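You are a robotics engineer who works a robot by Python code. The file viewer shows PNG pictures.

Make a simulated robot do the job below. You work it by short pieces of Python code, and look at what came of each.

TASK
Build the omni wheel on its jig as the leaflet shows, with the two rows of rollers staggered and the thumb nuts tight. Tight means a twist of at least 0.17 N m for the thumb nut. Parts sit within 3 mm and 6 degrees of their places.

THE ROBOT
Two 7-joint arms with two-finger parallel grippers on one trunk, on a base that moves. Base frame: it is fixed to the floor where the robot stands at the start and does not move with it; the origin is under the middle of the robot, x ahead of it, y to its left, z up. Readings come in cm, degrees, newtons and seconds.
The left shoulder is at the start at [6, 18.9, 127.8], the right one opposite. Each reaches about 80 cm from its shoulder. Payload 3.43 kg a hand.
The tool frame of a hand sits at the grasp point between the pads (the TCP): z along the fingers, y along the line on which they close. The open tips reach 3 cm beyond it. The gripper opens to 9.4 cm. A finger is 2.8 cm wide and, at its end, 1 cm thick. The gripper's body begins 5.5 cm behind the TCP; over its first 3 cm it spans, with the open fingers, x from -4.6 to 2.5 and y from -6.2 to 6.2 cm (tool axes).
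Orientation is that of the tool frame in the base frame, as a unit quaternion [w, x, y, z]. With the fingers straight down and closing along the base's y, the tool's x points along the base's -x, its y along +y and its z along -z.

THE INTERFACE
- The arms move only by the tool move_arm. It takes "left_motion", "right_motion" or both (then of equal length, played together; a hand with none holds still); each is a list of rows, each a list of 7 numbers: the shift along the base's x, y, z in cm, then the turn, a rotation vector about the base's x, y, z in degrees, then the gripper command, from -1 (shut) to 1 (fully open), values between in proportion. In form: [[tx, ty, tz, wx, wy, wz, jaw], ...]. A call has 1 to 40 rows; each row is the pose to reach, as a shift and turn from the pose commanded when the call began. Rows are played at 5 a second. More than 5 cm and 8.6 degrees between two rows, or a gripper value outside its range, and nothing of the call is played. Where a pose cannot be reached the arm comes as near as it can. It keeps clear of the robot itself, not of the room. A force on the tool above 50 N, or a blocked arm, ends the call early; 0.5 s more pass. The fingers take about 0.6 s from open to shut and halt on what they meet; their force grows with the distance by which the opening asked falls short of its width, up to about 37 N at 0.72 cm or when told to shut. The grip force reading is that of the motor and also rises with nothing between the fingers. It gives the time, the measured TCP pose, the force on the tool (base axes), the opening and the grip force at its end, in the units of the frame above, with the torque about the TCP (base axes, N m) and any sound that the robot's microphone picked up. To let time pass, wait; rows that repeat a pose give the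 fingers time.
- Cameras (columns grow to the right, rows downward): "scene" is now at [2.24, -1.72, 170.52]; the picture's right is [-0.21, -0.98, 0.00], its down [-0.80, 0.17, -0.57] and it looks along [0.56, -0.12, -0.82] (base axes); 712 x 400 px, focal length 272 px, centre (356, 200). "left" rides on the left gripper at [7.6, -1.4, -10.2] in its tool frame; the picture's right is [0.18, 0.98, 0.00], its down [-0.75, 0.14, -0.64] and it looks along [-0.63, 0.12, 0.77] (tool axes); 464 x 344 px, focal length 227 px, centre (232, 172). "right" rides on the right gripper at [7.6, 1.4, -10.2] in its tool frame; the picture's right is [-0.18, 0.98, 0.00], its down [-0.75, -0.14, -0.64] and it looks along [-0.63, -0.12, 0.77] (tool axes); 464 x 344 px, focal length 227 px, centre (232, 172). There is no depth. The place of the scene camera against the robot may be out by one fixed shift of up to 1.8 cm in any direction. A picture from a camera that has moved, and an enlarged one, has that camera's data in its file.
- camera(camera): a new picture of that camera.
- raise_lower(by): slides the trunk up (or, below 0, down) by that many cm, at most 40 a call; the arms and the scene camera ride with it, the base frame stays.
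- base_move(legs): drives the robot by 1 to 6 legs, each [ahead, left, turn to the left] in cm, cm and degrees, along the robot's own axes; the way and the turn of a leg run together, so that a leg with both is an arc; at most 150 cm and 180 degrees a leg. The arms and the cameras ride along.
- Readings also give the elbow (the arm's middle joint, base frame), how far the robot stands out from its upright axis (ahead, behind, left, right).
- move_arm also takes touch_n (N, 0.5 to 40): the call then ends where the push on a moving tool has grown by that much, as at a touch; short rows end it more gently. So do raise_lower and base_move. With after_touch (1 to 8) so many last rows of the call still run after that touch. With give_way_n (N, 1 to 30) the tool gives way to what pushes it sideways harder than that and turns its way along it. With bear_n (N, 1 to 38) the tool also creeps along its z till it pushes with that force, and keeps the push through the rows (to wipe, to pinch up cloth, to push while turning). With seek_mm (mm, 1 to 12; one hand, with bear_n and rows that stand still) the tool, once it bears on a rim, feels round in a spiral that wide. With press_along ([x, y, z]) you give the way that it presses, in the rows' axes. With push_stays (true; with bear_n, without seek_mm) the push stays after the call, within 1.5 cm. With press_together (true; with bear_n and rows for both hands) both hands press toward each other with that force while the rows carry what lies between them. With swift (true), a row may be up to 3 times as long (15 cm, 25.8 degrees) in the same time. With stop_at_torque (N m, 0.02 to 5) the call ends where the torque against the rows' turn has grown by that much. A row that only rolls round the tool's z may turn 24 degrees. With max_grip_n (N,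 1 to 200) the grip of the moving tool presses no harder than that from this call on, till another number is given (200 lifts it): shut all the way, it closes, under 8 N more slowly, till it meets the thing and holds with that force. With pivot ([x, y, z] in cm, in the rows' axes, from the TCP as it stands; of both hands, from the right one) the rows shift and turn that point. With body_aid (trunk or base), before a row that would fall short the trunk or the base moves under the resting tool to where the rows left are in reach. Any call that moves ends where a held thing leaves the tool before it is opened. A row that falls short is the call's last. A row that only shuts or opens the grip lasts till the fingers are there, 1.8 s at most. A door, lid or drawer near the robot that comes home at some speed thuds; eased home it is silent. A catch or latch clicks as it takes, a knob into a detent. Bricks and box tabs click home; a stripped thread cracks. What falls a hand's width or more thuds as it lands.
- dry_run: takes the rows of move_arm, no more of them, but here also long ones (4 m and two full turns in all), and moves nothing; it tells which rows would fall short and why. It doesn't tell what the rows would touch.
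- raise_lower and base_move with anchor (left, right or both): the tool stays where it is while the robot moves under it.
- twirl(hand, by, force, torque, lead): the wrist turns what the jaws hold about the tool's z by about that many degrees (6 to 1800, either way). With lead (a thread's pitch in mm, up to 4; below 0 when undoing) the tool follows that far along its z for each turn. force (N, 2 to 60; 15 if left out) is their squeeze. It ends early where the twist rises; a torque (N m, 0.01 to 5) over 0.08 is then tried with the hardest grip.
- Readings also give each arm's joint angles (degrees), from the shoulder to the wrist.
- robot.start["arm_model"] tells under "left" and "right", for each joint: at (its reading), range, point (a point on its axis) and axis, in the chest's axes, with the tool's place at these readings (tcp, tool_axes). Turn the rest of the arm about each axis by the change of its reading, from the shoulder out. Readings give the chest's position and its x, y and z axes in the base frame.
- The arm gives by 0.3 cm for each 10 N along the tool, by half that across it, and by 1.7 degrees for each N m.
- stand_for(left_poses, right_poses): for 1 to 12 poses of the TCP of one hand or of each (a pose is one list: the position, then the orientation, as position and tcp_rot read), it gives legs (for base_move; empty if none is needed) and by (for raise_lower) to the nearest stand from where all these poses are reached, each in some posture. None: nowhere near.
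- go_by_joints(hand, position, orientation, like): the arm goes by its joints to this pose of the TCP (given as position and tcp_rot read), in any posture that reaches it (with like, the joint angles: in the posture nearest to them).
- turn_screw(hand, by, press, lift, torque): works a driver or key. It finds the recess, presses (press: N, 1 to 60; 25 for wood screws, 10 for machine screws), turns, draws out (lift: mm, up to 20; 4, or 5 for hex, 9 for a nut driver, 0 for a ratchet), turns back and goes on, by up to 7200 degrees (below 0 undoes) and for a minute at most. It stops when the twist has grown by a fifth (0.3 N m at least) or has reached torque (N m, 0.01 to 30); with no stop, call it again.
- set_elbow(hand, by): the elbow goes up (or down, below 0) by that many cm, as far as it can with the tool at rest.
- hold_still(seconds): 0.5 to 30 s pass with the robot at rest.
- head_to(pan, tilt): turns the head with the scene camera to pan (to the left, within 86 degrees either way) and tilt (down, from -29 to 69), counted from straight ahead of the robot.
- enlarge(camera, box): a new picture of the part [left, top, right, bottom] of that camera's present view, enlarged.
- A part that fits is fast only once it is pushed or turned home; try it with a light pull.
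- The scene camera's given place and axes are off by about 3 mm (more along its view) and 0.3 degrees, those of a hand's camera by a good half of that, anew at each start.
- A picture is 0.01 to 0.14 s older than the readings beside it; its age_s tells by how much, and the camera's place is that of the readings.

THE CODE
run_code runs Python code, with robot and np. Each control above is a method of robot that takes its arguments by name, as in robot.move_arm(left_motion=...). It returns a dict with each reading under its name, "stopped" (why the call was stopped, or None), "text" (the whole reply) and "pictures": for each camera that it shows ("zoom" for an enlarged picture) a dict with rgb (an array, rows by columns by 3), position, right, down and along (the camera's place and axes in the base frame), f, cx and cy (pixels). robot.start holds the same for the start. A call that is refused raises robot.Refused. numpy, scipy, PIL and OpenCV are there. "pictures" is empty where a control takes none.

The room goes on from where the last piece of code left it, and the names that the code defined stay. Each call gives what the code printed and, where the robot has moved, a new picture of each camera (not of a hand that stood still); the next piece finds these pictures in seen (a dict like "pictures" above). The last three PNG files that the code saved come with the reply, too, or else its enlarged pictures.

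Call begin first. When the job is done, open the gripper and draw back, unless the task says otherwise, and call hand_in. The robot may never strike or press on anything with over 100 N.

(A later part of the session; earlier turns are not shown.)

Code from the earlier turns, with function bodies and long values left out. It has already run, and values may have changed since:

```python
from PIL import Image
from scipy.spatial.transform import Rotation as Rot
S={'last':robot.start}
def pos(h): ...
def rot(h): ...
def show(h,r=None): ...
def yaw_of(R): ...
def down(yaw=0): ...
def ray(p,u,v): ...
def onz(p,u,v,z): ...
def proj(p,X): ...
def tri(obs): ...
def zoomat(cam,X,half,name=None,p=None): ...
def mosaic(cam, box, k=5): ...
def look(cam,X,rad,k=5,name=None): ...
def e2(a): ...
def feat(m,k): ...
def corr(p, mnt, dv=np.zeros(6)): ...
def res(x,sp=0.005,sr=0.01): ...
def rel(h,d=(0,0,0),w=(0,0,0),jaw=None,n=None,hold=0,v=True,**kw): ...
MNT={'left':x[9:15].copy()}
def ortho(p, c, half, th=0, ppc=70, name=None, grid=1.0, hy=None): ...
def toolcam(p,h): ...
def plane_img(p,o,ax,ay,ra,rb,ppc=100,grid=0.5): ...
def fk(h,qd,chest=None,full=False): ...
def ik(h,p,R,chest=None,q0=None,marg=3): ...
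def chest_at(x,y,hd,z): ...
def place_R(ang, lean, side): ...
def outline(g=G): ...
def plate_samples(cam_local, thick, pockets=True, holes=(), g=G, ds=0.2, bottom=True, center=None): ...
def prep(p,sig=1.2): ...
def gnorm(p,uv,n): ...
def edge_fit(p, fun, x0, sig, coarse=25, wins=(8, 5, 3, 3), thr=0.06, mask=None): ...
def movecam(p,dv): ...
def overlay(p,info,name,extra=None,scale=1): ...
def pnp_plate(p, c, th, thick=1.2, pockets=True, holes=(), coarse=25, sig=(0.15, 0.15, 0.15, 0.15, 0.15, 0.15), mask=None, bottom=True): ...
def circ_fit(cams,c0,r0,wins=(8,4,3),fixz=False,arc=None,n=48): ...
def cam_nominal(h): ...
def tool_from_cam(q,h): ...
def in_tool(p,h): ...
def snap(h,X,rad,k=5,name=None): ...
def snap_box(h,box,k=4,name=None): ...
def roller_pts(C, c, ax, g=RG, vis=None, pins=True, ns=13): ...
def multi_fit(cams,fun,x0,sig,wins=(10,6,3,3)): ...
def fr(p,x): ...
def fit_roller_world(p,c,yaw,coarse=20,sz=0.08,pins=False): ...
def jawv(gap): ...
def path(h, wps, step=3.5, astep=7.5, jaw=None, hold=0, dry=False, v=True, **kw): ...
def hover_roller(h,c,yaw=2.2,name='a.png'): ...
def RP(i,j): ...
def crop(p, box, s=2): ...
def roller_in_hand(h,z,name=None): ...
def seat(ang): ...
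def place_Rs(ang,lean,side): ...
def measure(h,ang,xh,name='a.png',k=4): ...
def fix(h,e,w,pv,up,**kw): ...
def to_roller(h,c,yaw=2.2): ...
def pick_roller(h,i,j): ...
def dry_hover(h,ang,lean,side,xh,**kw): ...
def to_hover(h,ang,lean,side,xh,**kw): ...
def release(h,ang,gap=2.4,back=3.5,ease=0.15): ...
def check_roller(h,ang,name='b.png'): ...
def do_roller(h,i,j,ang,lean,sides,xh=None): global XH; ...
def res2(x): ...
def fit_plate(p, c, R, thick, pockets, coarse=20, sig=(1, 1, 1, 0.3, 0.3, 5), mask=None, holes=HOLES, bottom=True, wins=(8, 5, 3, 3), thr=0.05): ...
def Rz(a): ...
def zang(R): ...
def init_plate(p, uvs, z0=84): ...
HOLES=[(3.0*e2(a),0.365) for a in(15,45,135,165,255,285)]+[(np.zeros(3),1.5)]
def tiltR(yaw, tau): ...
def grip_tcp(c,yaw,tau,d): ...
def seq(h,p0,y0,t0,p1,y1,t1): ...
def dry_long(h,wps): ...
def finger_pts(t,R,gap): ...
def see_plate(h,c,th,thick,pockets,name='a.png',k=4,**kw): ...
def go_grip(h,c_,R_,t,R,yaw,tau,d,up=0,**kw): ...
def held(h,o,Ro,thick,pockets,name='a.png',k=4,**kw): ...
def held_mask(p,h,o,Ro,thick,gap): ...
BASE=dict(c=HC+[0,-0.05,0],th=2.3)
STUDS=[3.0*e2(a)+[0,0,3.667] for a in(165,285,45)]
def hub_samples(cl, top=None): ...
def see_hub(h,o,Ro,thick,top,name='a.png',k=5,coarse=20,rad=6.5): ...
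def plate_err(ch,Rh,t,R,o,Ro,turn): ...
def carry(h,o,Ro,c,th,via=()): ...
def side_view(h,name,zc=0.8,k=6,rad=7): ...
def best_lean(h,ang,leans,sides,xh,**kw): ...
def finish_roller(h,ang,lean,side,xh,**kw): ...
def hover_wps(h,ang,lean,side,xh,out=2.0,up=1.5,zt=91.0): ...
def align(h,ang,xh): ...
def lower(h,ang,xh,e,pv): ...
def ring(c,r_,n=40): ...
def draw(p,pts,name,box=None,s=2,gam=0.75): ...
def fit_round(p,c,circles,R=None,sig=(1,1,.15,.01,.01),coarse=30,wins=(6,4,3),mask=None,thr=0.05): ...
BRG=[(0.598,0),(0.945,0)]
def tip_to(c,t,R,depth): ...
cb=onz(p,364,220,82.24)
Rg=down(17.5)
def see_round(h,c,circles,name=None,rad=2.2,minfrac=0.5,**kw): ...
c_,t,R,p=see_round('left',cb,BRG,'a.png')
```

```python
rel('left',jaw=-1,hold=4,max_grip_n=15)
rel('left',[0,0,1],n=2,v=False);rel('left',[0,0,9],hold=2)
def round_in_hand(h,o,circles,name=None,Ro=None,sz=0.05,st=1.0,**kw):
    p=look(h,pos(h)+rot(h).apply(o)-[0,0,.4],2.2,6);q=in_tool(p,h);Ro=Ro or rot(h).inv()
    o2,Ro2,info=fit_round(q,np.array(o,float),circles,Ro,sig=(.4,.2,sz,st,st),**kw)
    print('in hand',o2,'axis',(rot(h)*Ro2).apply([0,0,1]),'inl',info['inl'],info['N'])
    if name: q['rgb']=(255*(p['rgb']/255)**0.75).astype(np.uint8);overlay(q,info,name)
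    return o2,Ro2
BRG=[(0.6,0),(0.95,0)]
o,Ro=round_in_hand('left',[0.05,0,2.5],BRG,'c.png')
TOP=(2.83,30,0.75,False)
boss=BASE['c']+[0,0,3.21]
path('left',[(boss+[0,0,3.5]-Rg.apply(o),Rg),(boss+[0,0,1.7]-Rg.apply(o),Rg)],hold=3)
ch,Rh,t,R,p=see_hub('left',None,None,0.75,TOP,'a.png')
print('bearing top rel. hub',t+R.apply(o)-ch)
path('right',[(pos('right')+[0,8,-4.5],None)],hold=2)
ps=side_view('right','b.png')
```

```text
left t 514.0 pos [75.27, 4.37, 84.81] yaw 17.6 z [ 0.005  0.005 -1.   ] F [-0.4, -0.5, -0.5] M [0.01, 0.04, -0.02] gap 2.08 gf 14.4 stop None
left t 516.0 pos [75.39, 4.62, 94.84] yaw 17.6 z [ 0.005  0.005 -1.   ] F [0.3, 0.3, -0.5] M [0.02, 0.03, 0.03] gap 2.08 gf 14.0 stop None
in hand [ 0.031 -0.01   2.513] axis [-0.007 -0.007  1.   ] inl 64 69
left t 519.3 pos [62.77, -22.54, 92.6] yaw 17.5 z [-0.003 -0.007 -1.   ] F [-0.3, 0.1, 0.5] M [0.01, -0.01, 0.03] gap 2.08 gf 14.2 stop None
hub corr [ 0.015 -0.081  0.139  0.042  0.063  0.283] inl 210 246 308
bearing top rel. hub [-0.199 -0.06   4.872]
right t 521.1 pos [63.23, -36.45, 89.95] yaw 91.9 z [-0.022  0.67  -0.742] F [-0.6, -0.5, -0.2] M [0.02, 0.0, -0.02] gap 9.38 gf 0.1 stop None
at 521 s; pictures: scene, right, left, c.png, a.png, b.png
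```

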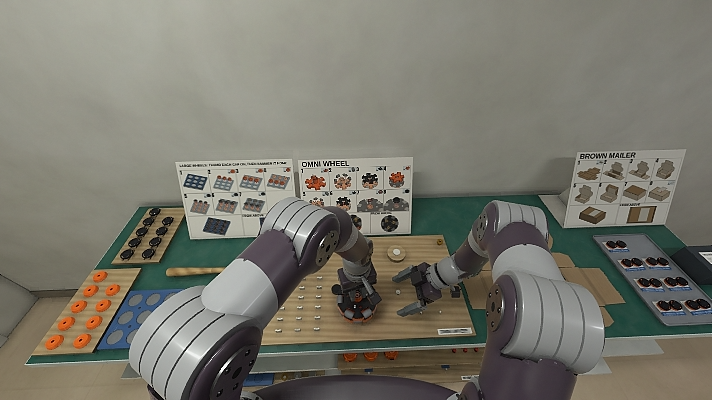

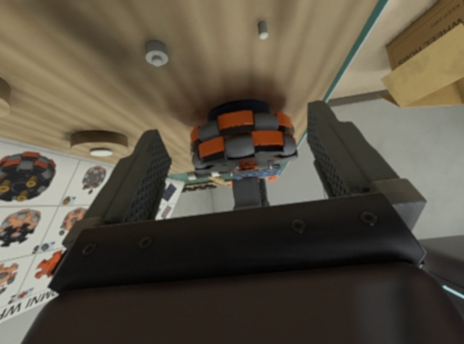

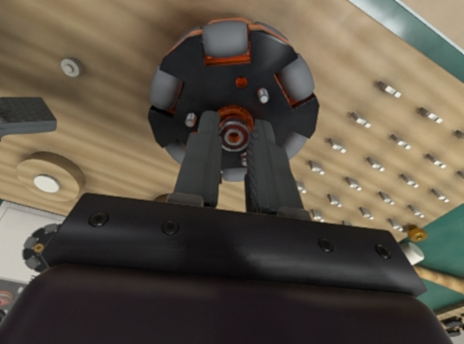

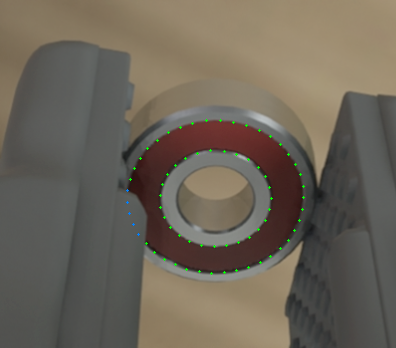

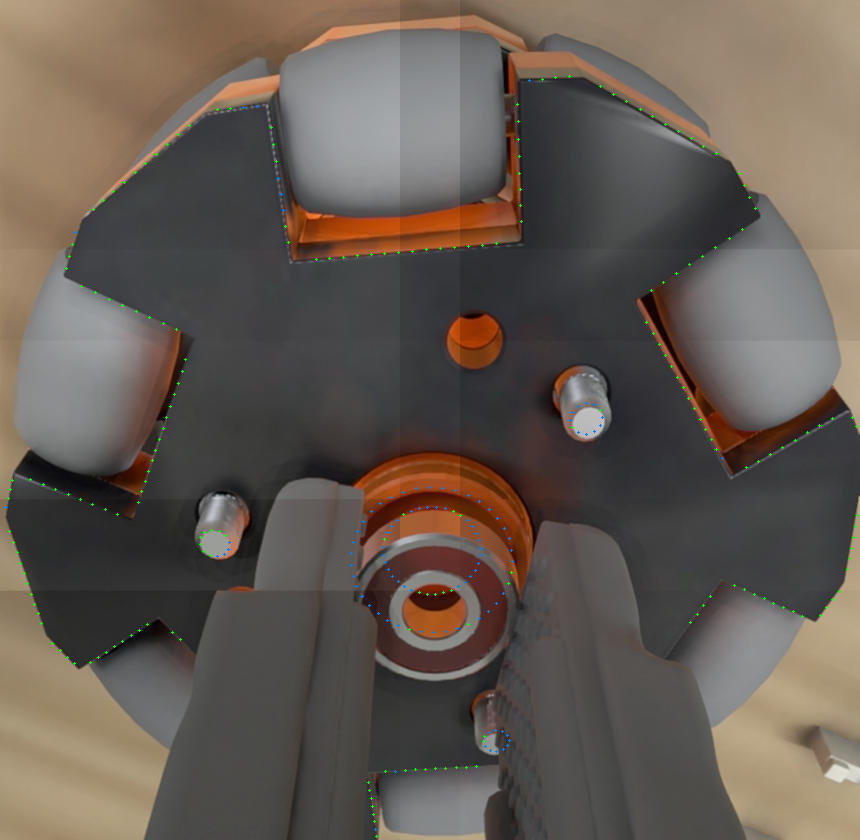

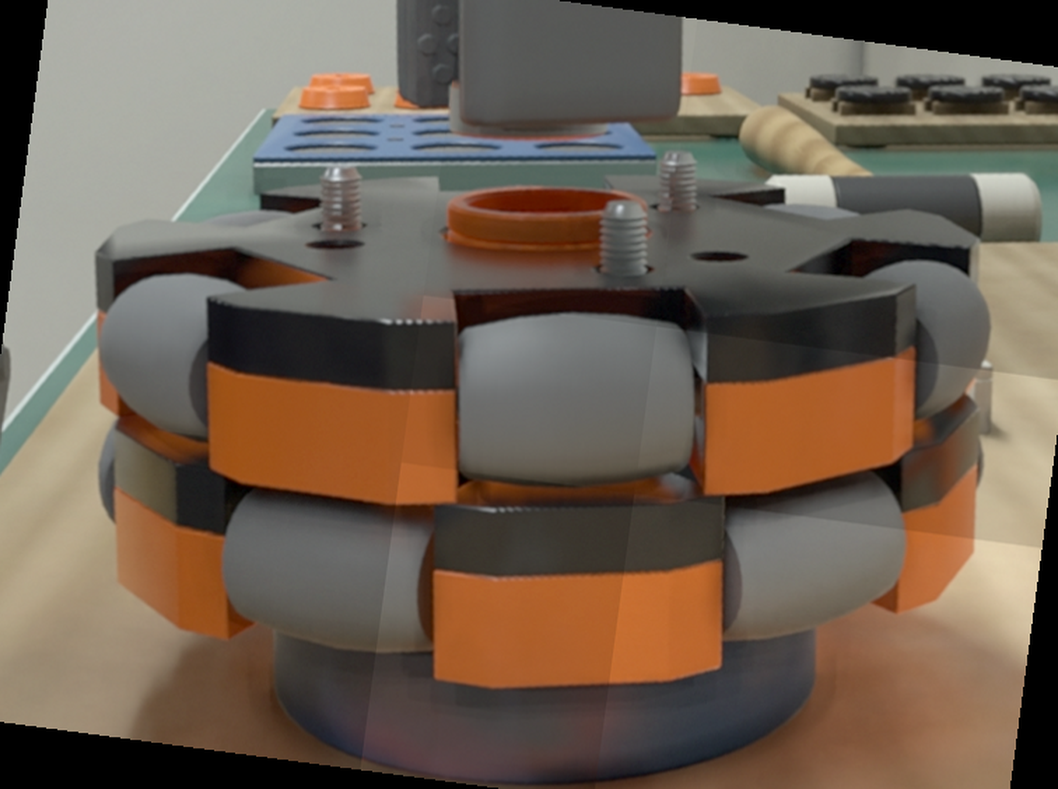

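```python
def hub_samples(cl,top=None):
    Pp=[];Tt=[]
    def circ(c,r_,n,a0=0,a1=360):
        for a in np.linspace(a0,a1,n,endpoint=False): Pp.append(c+r_*e2(a));Tt.append(e2(a+90))
    for i_,s_ in enumerate(STUDS):
        if i_ in FREE: circ(s_,0.215,12)
    Pp=np.array(Pp).reshape(-1,3);Tt=np.array(Tt).reshape(-1,3)
    z,a,tk,pk=top;A,B=plate_samples(Rz(-a).apply(cl-[0,0,z]),tk,pk,holes=[HOLES[k] for k in(1,3,5)],bottom=False)
    return np.vstack([Pp,Rz(a).apply(A)+[0,0,z]]),np.vstack([Tt,Rz(a).apply(B)])
FREE=[0,1,2]
def see_hub(h,name='a.png',k=5,coarse=20,rad=6.5):
    p=snap(h,BASE['c']+[0,0,2.8],rad,k);mk=held_mask(p,h,None,None,0,S['last'][h+'_finger_gap'])
    R0=Rz(BASE['th']);Pp,Tt=hub_samples(R0.inv().apply(p['position']-BASE['c']),TOP)
    X=R0.apply(Pp)+BASE['c'];X2=X+0.02*R0.apply(Tt);keep=mk(proj(p,X));X=X[keep];X2=X2[keep];prep(p)
    def fun(x):
        Rx=Rot.from_rotvec(x[3:],degrees=True);c=BASE['c']+[0,0,3]
        return proj(p,Rx.apply(X-c)+c+x[:3]),proj(p,Rx.apply(X2-c)+c+x[:3])
    x,info=edge_fit(p,fun,np.zeros(6),[.3,.3,.15,.15,.15,1],coarse,mask=mk)
    Rh=Rot.from_rotvec(x[3:],degrees=True)*R0;ch=BASE['c']+[0,0,3]+x[:3]-Rh.apply([0,0,3])
    t,R=tool_from_cam(p,h);print('hub corr',x,'inl',info['inl'],info['n'],info['N'])
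    assert info['inl']>80
    if name:
        q=dict(p);q['rgb']=(255*(p['rgb']/255)**0.75).astype(np.uint8);overlay(q,info,name,proj(p,np.vstack([ring(ch+[0,0,3.21],1.147),ring(ch+[0,0,3.21],1.4)])))
    return ch,Rh,t,R,p
TOP=(2.8,30,0.75,False)
def side_zoom(h,X,name,half=2.6,gam=0.7,s=3):
    base=robot.camera(camera=h)['pictures'][h];u,v=proj(base,X);r_=half*base['f']/np.linalg.norm(X-base['position'])
    p=corr(mosaic(h,[u-r_*1.3,v-r_,u+r_*1.3,v+r_],6),MNT[h])
    rt=np.cross(X-p['position'],[0,0,1]);rt/=np.linalg.norm(rt)
    im=plane_img(p,X,rt,[0,0,-1],(-half,half),(-half*.7,half*.7),ppc=170,grid=0.5)
    Image.fromarray((255*(im/255)**gam).astype(np.uint8)).save(name);return p
e=t+R.apply(o)-ch
rel('left',np.array([0,0,4.12])-e,n=2,hold=3)
ch,Rh,t,R,p=see_hub('left');e=t+R.apply(o)-ch;print('bearing top rel. hub',e)
ps=side_zoom('right',boss,'b.png')
```

```text
left t 522.2 pos [63.04, -22.54, 91.81] yaw 17.5 z [-0.003 -0.007 -1.   ] F [0.8, 1.1, 0.1] M [-0.02, 0.02, 0.03] gap 2.08 gf 14.5 stop None
hub corr [-0.1   -0.034  0.079  0.031 -0.025  0.261] inl 209 231 236
bearing top rel. hub [0.096 0.026 4.05 ]
at 522 s; pictures: scene, left, a.png, b.png
```

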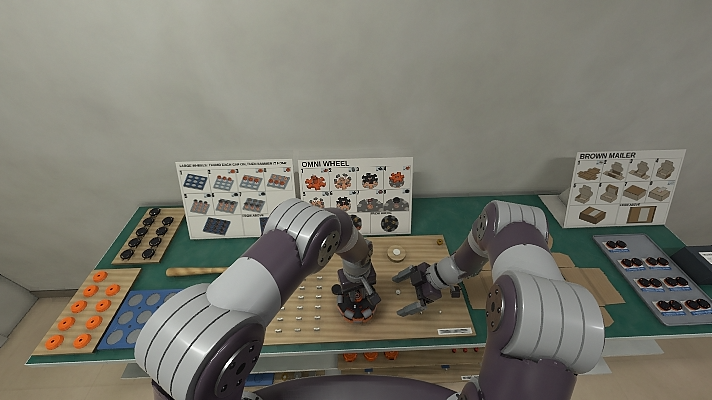

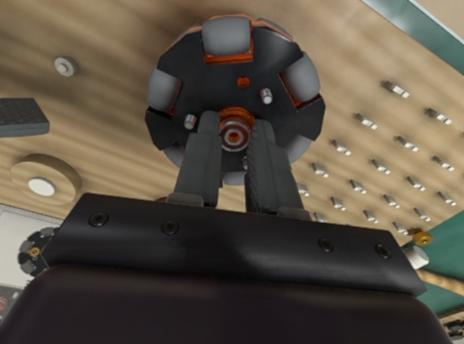

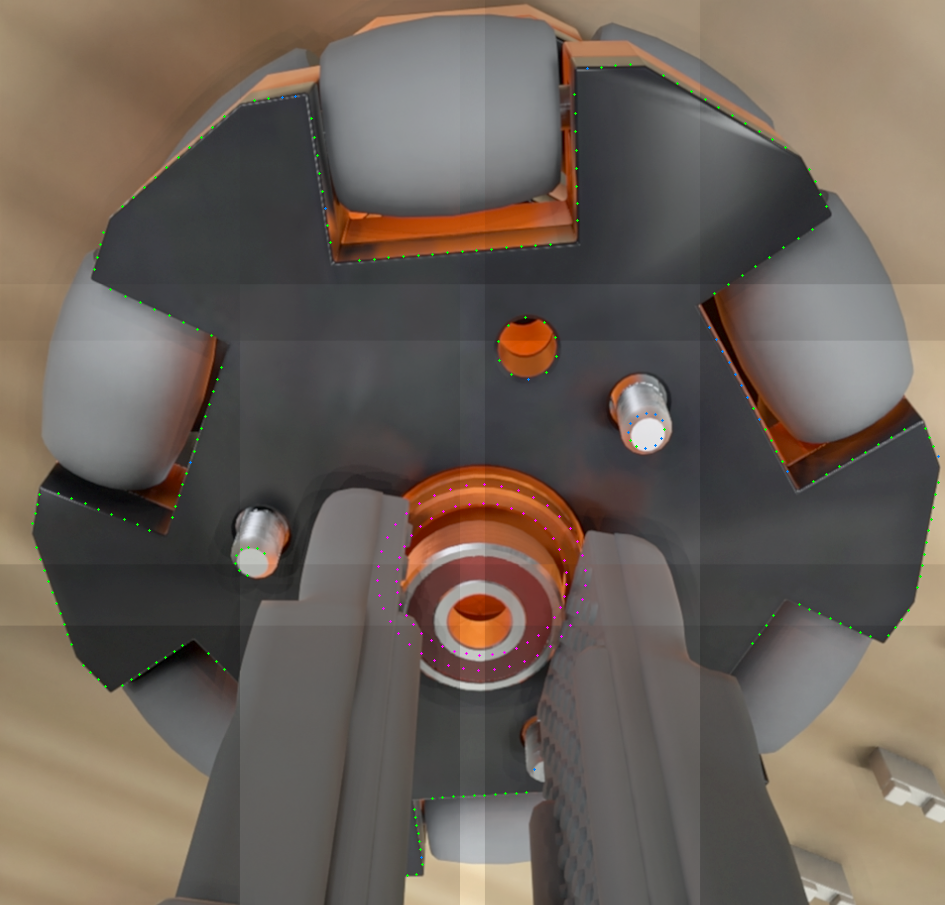

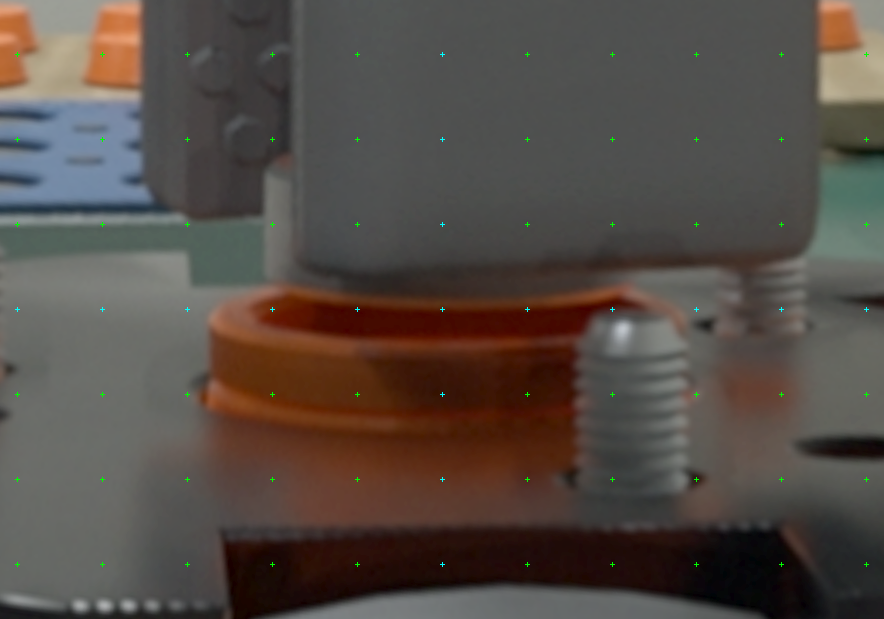

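```python
r=rel('left',[-0.05,-0.02,-0.62],n=8,hold=1,touch_n=5)
ch,Rh,t,R,p=see_hub('left');e=t+R.apply(o)-ch;print('bearing top rel. hub',e)
ps=side_zoom('right',boss,'b.png')
```

```text
left t 524.4 pos [62.96, -22.54, 91.39] yaw 17.5 z [-0.003 -0.007 -1.   ] F [-0.3, -0.3, 0.2] M [0.01, 0.0, 0.01] gap 2.08 gf 14.9 stop stopped in row 8 (left hand): the force on the tool changed by as much as was asked; the commanded pose now lies on the row's line, as far along as the tool got
hub corr [ 0.035 -0.117  0.041 -0.017 -0.016  0.295] inl 204 221 233
bearing top rel. hub [0.062 0.077 3.625]
at 524 s; pictures: scene, left, a.png, b.png
```

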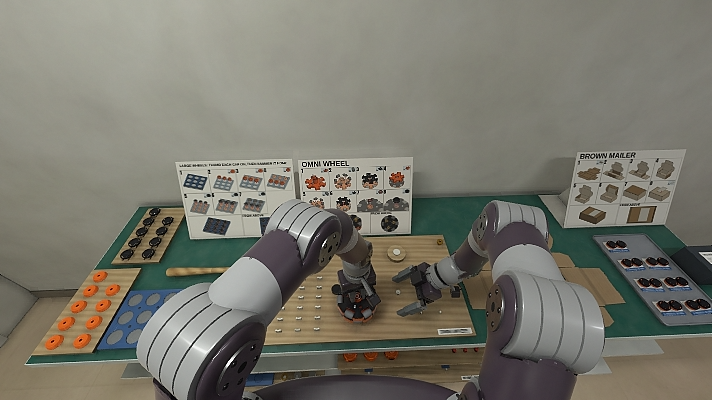

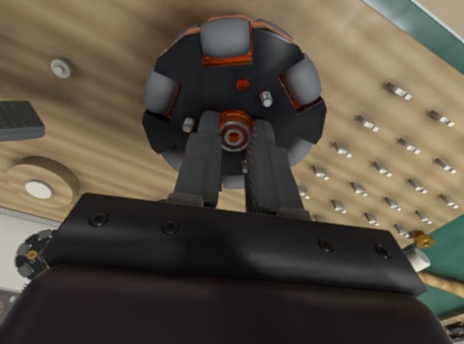

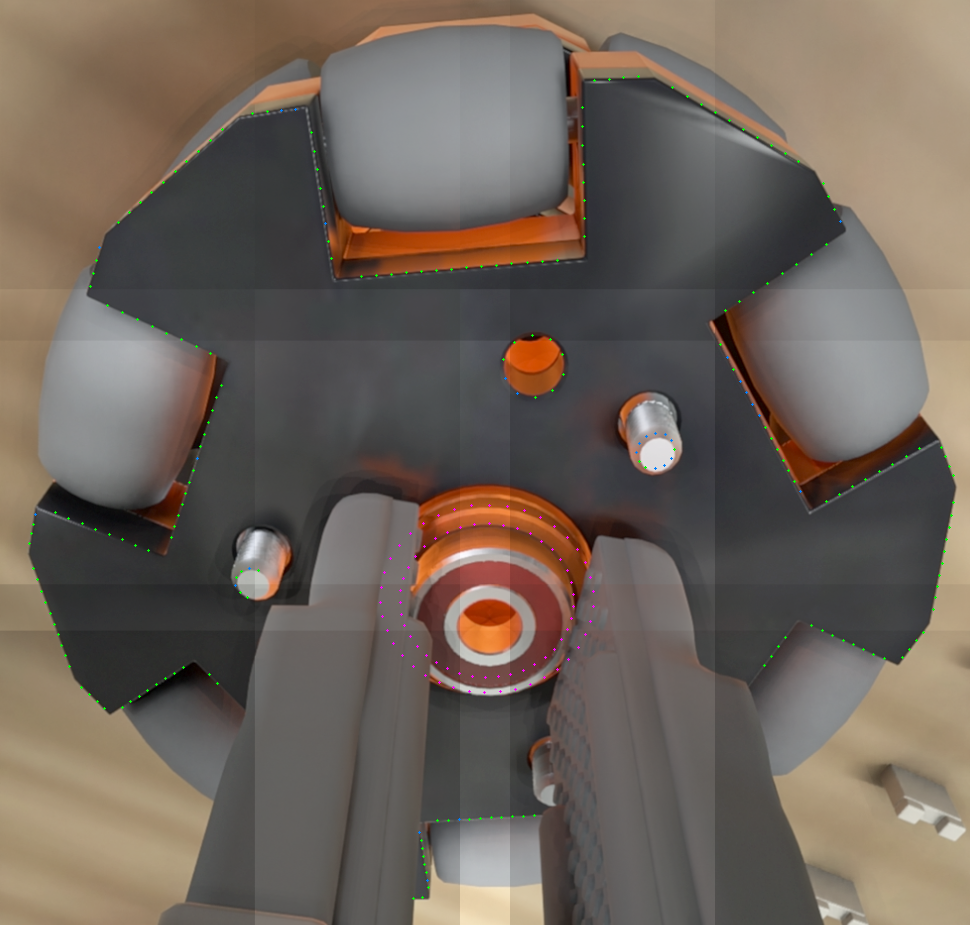

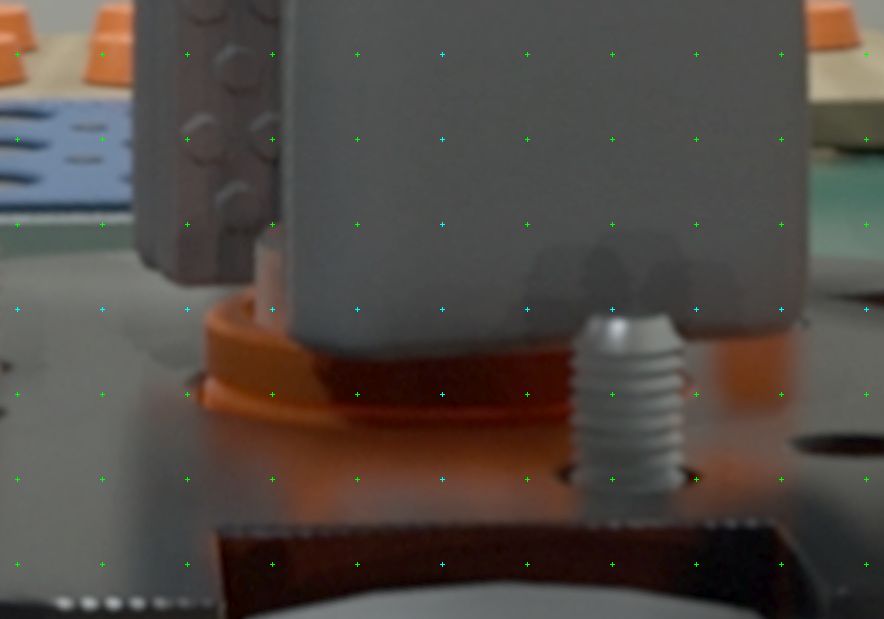

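```python
rel('left',[0,0,0.05],jaw=jawv(2.65),hold=4)
rel('left',[0,0,2.5],n=3,hold=2)
ps=side_zoom('right',boss,'b.png')
ch,Rh,t,R,p=see_hub('left')
c_,_,info=fit_round(p,ch+[0,0,3.6],BRG,sig=(.3,.3,.3,.01,.01));print(c_-ch,info['inl'])
```

```text
left t 525.7 pos [62.98, -22.58, 91.44] yaw 17.5 z [ 0.002 -0.002 -1.   ] F [-0.9, 0.0, 0.3] M [0.01, 0.02, -0.03] gap 2.68 gf 0.0 stop None
left t 526.8 pos [63.01, -22.5, 93.96] yaw 17.5 z [ 0.002 -0.002 -1.   ] F [-0.6, -0.2, 0.0] M [-0.01, -0.02, -0.02] gap 2.68 gf 0.1 stop None
hub corr [-0.122 -0.003  0.063 -0.018 -0.022  0.372] inl 209 240 250
[0.033 0.013 3.492] 69
at 527 s; pictures: scene, left, b.png, a.png
```

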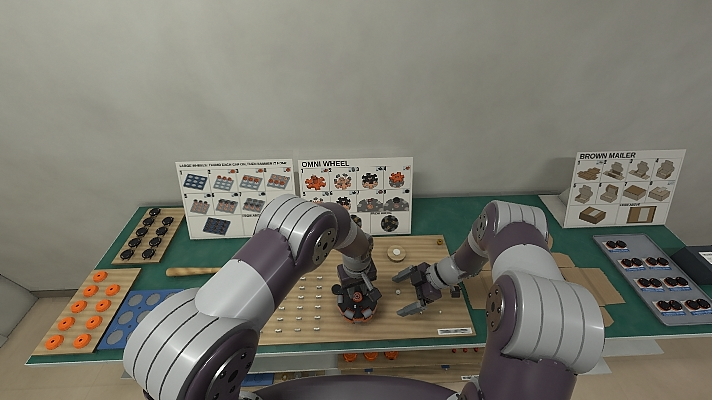

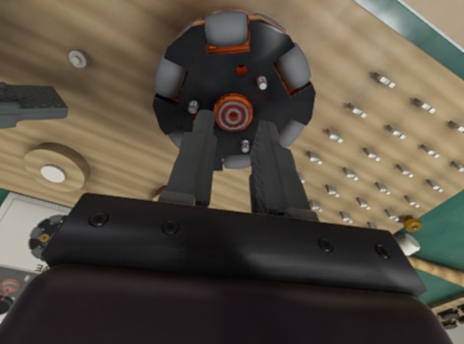

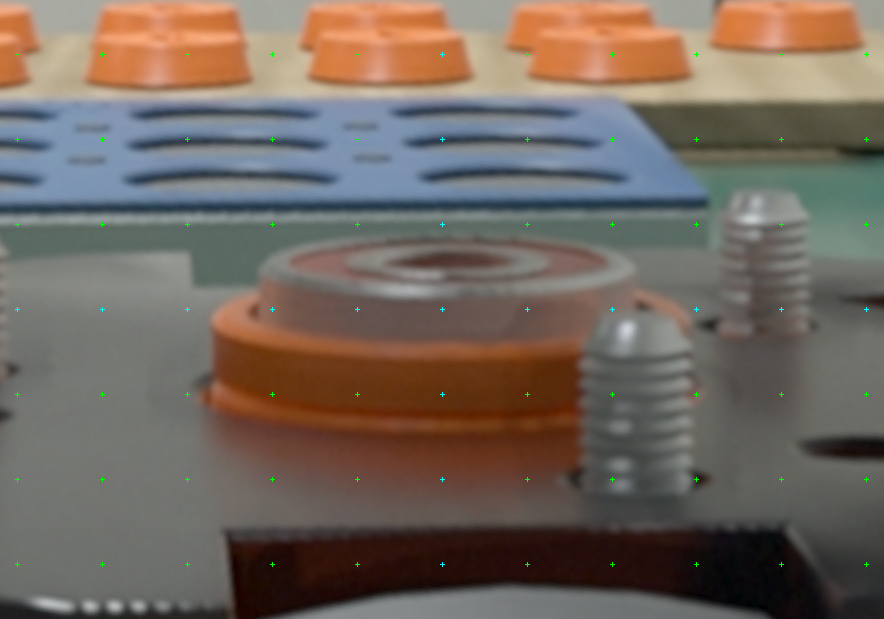

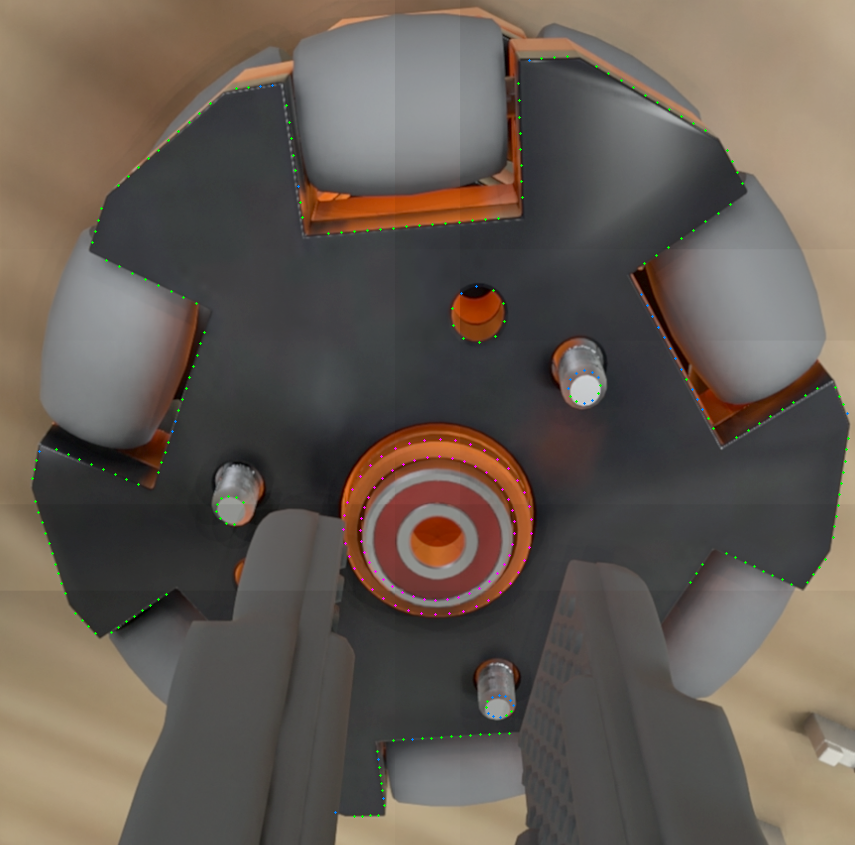

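```python
def extra(r):
    std=('time','left_','right_','trunk travel','robot x','stands out','chest','head pan','left joints','right joints')
    print([l for l in r['text'].split('\n') if not l.startswith(std)])
rel('left',jaw=-1,hold=3,v=False)
r=rel('left',[0,0,-2.8],n=14,hold=1,touch_n=15);extra(r)
rel('left',[0,0,3.5],n=3,hold=1)
ps=side_zoom('right',boss,'b.png')
path('left',[([67.5,-14,93],down(-45))],jaw=1.0,hold=3)
CAPV=[snap('left',[69,-15.8,82.3],2.8,6,'a.png')]
path('left',[([68.5,-17.5,93.5],down(0)),([69.5,-16.5,93],down(110))],hold=3)
CAPV.append(snap('left',[69,-15.8,82.3],2.8,6,'c.png'))
```

```text
left t 532.4 pos [63.27, -22.53, 91.53] yaw 17.5 z [-0.003 -0.007 -1.   ] F [-1.8, 0.6, 13.3] M [0.07, 0.02, -0.01] gap 0.0 gf 9.8 stop None
[]
left t 533.4 pos [63.04, -22.68, 94.7] yaw 17.5 z [-0.005 -0.007 -1.   ] F [0.7, 0.5, 0.5] M [-0.01, -0.02, -0.01] gap 0.0 gf 9.3 stop None
left t 535.9 pos [67.46, -13.82, 93.03] yaw -45.2 z [ 0.004 -0.006 -1.   ] F [-0.1, 0.4, -0.6] M [-0.05, 0.02, -0.02] gap 9.38 gf 0.0 stop None
left t 541.0 pos [69.69, -16.39, 92.89] yaw 110.0 z [-0.007 -0.003 -1.   ] F [-0.7, -0.4, 1.0] M [-0.01, 0.02, 0.02] gap 9.38 gf 0.0 stop None
at 541 s; pictures: scene, left, b.png, a.png, c.png
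```

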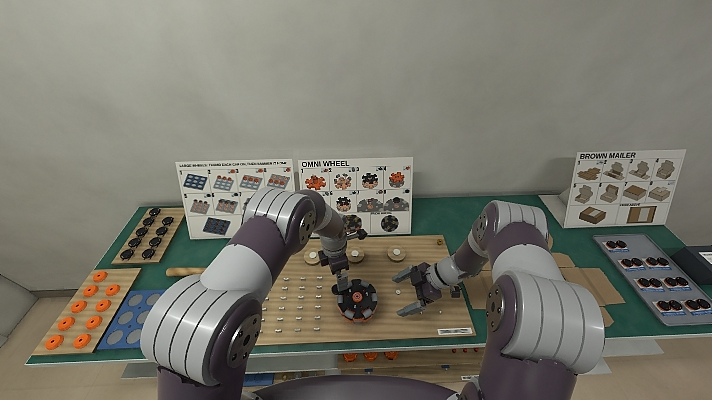

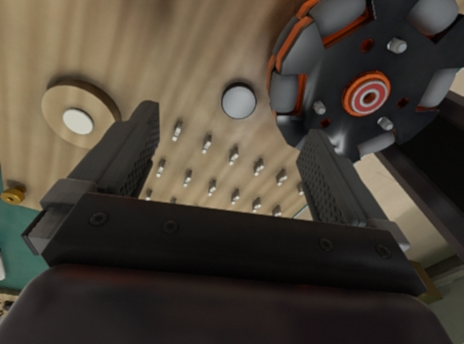

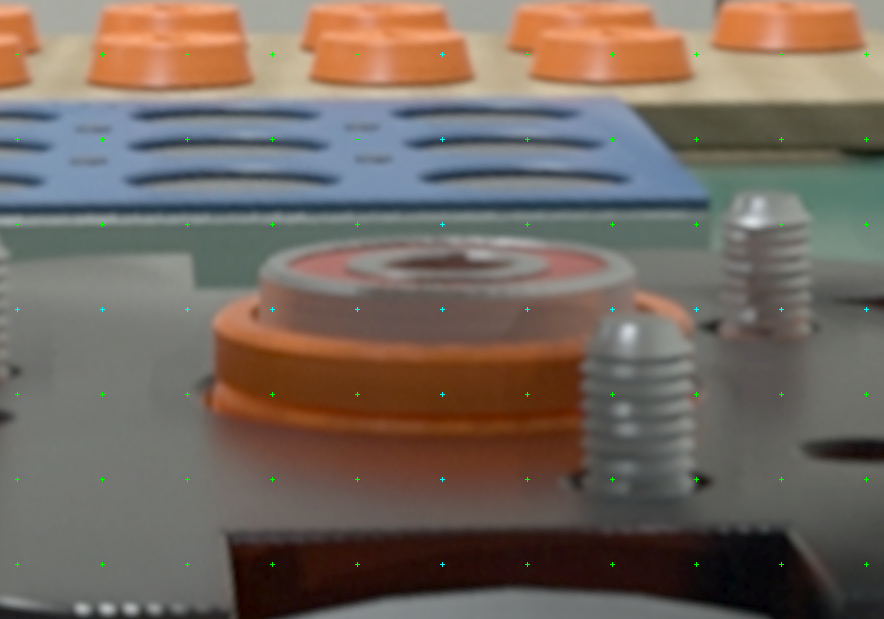

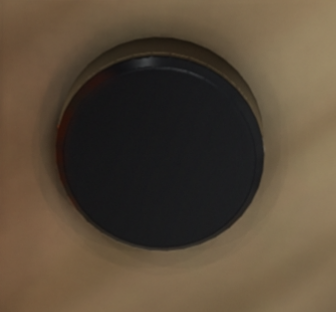

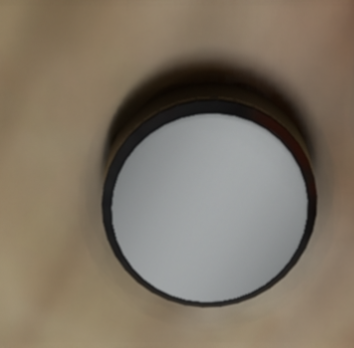

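```python
cc,err=tri([(CAPV[0],160,157),(CAPV[1],209,208)]);print(cc,err)
xc,m=circ_fit(CAPV,cc,1.52,wins=(6,4,3));print(xc,m)
cc=xc[:3]
for i,n in enumerate('ab'):
    p=CAPV[i];c_=circ_fit([p],cc,xc[3],wins=(5,3),fixz=True)[0];print(c_)
    draw(p,np.vstack([ring(c_[:3],c_[3]),ring(c_[:3]-[0,0,.15],1.67),ring([c_[0],c_[1],81.54],1.67)]),n+'.png',s=3,gam=0.55)
```

```text
[ 68.597 -15.792  82.551] [array([-0.5, -0.2]), array([-0.5,  0.1])]
[ 68.583 -15.797  82.7     1.531] 0.27082439095130634
[ 68.633 -15.818  82.7     1.579]
[ 68.584 -15.796  82.7     1.527]
at 541 s; pictures: a.png, b.png
```

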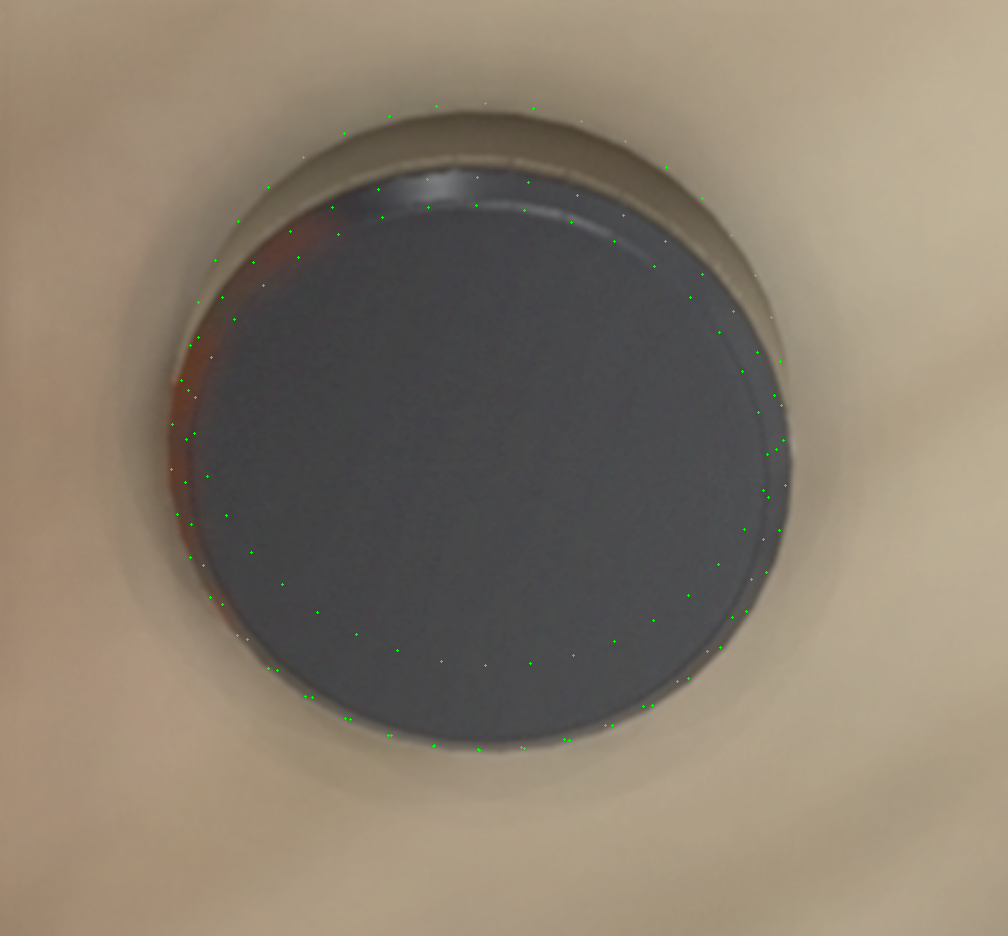

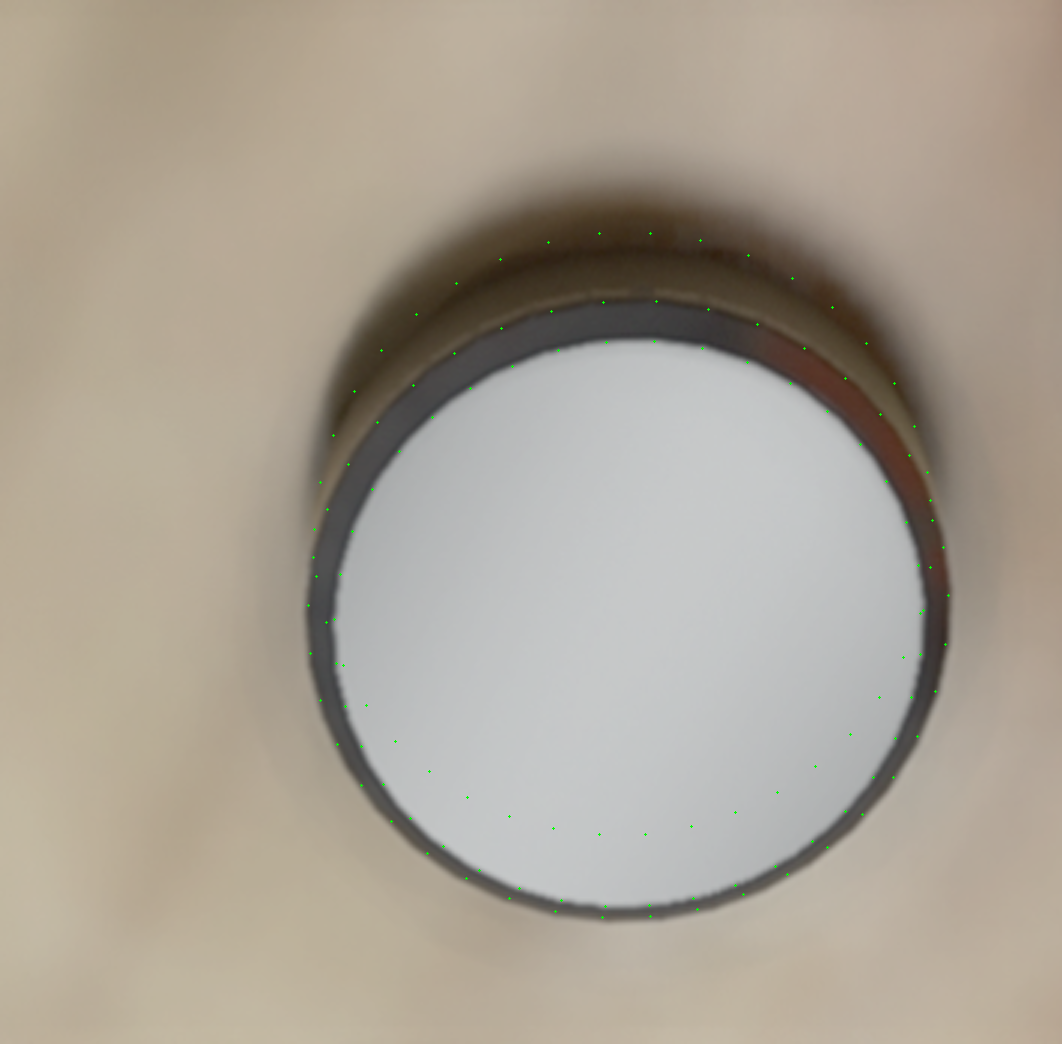

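```python
cc=np.array([68.59,-15.8,82.55]);CAP=[(1.535,0),(1.69,-0.15,(-100,100))]
CAP=[(1.535,0),(1.69,-0.15)]
Rg=down(-130);off=np.array([-0.55,0,3.0])
path('left',seq('left',pos('left'),110,0,[68,-14,95],-130,0)+[(cc+[0,0,1.5]-Rg.apply(off),Rg)],jaw=jawv(4.6),hold=3)
c_,t,R,p=see_round('left',cc,CAP,rad=2.6,sig=(1,1,.08,.01,.01),minfrac=0.4)
rel('left',c_-[0,0,0.68]-(t+R.apply(off)),n=4,hold=3,touch_n=4)
c_,t,R,p=see_round('left',cc,CAP,'a.png',rad=2.6,sig=(1,1,.08,.01,.01),minfrac=0.4);print(c_-[0,0,0.68]-(t+R.apply(off)))
```

```text
Traceback (most recent call last):
  File "code96", line 4, in <module>
    path('left',seq('left',pos('left'),110,0,[68,-14,95],-130,0)+[(cc+[0,0,1.5]-Rg.apply(off),Rg)],jaw=jawv(4.6),hold=3)
    ~~~~^^^^^^^^^^^^^^^^^^^^^^^^^^^^^^^^^^^^^^^^^^^^^^^^^^^^^^^^^^^^^^^^^^^^^^^^^^^^^^^^^^^^^^^^^^^^^^^^^^^^^^^^^^^^^^^^
  File "code26", line 22, in path
    d=robot.dry_run(**{h+'_motion':rows})['text']
      ~~~~~~~~~~~~~^^^^^^^^^^^^^^^^^^^^^^
Refused: the rows must be a list of 1 to 40 entries
at 541 s; pictures: none, as the robot has not moved
```

```python
path('left',seq('left',pos('left'),110,0,[68,-15,95],0,0),jaw=jawv(4.6),v=False)
path('left',seq('left',[68,-15,95],0,0,[69,-15,95],-130,0)+[(cc+[0,0,1.5]-Rg.apply(off),Rg)],hold=3)
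c_,t,R,p=see_round('left',cc,CAP,rad=2.6,sig=(1,1,.08,.01,.01),minfrac=0.4)
rel('left',c_-[0,0,0.68]-(t+R.apply(off)),n=4,hold=3,touch_n=4)
c_,t,R,p=see_round('left',cc,CAP,'a.png',rad=2.6,sig=(1,1,.08,.01,.01),minfrac=0.4);print(c_-[0,0,0.68]-(t+R.apply(off)))
```

```text
left t 549.3 pos [69.02, -15.56, 87.01] yaw -130.1 z [-0.003  0.001 -1.   ] F [-0.1, -0.6, 0.7] M [0.0, 0.0, 0.0] gap 4.57 gf 0.0 stop None
round [ 68.648 -15.687  82.783] inl 115 145 in tool [-0.464 -0.014  4.155]
left t 550.9 pos [69.12, -15.23, 85.29] yaw -130.1 z [-0.003  0.001 -1.   ] F [0.9, -0.9, -0.5] M [0.01, 0.01, -0.03] gap 4.57 gf 0.1 stop None
round [ 68.558 -15.734  82.781] inl 105 145 in tool [-0.646  0.018  2.511]
[-0.046 -0.087 -0.191]
at 551 s; pictures: scene, left, a.png
```

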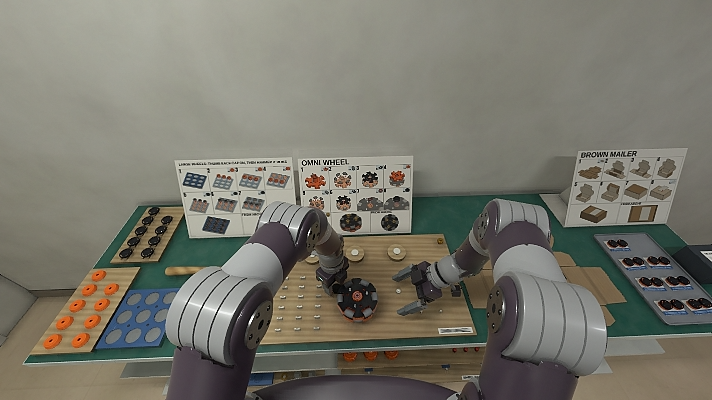

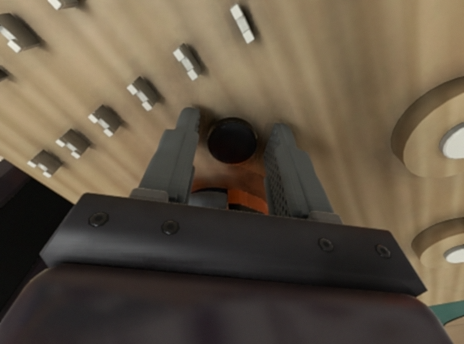

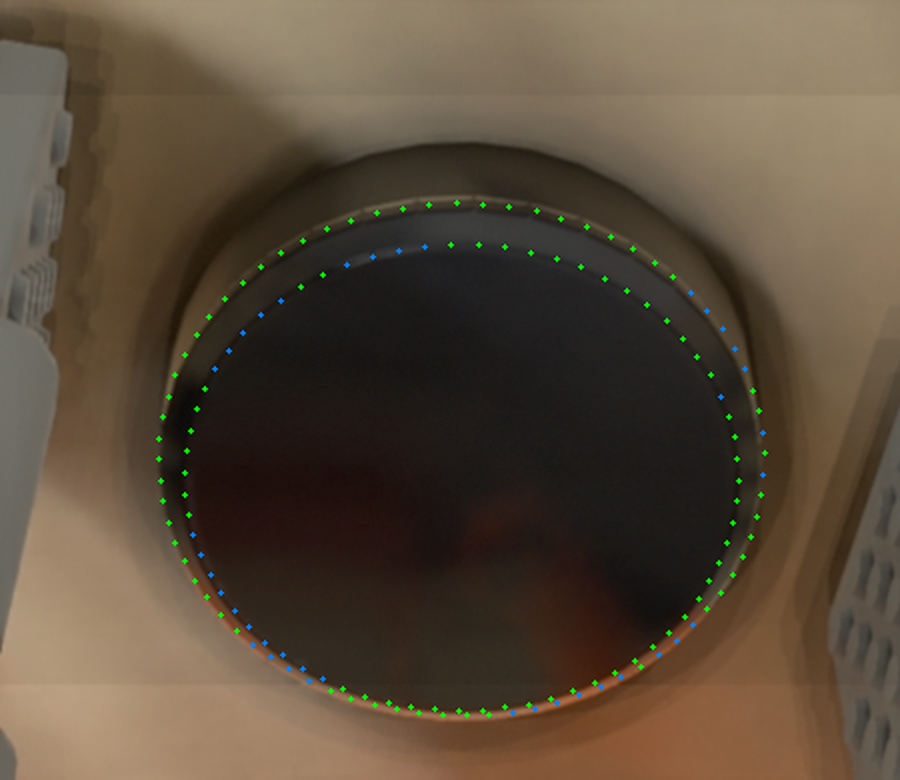

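```python
r=rel('left',[-0.05,-0.06,-1.1],n=9,touch_n=3)
c1,t,R,p=see_round('left',cc,CAP,None,rad=2.6,sig=(1,1,.3,.01,.01),minfrac=0.4);z_touch=R.inv().apply(c1-t)[2]
rel('left',[0,0,0.4],n=1,hold=2)
rel('left',jaw=-1,hold=4,max_grip_n=25)
c1,t,R,p=see_round('left',cc,CAP,None,rad=2.6,sig=(1,1,.3,.01,.01),minfrac=0.3);o=R.inv().apply(c1-t);print('cap height',3-z_touch)
rel('left',[0,0,1],n=2,v=False);rel('left',[0.3,0.3,8.5],hold=2)
o,Ro=round_in_hand('left',o,CAP,'c.png',st=0.01)
Rg=down(-12.5)
path('left',seq('left',pos('left'),-130,0,boss+[0,0,4]-Rg.apply(o),-12.5,0)+[(boss+[0,0,1.9]-Rg.apply(o),Rg)],hold=3)
ch,Rh,t,R,p=see_hub('left');e=t+R.apply(o)-ch;print('cap top rel. hub',e)
ps=side_zoom('right',boss+[0,0,.4],'b.png',half=3.2)
```

```text
left t 553.0 pos [68.95, -15.34, 84.62] yaw -130.1 z [-0.003  0.001 -1.   ] F [-0.5, 0.1, 0.7] M [0.01, 0.01, -0.01] gap 4.57 gf 0.2 stop stopped in row 8 (left hand): the force on the tool changed by as much as was asked; the commanded pose now lies on the row's line, as far along as the tool got
round [ 68.591 -15.724  82.599] inl 105 145 in tool [-0.523  0.046  1.781]
left t 554.0 pos [68.95, -15.31, 84.86] yaw -130.1 z [-0.003  0.001 -1.   ] F [0.6, 1.2, 0.2] M [-0.03, -0.03, -0.04] gap 4.57 gf 0.0 stop None
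left t 555.5 pos [68.93, -15.34, 84.91] yaw -130.1 z [-0.008  0.003 -1.   ] F [0.6, -0.3, 0.0] M [-0.04, 0.0, -0.02] gap 3.29 gf 21.3 stop None
round [ 68.511 -15.434  82.708] inl 93 145 in tool [-0.533 -0.041  2.253]
cap height 1.2185416832442875
left t 557.7 pos [69.13, -15.15, 94.56] yaw -130.1 z [-0.008  0.003 -1.   ] F [-0.3, 0.0, -0.1] M [-0.02, 0.02, 0.01] gap 3.29 gf 21.2 stop None
in hand [-0.521 -0.044  2.203] axis [0. 0. 1.] inl 99 145
left t 562.5 pos [62.69, -22.29, 92.27] yaw -12.4 z [-0.004  0.004 -1.   ] F [0.2, -0.6, -0.4] M [0.0, 0.0, -0.02] gap 3.29 gf 21.9 stop None
hub corr [-0.034 -0.017 -0.033 -0.024 -0.104  0.163] inl 205 229 236
cap top rel. hub [0.094 0.248 4.855]
at 563 s; pictures: scene, left, c.png, a.png, b.png
```

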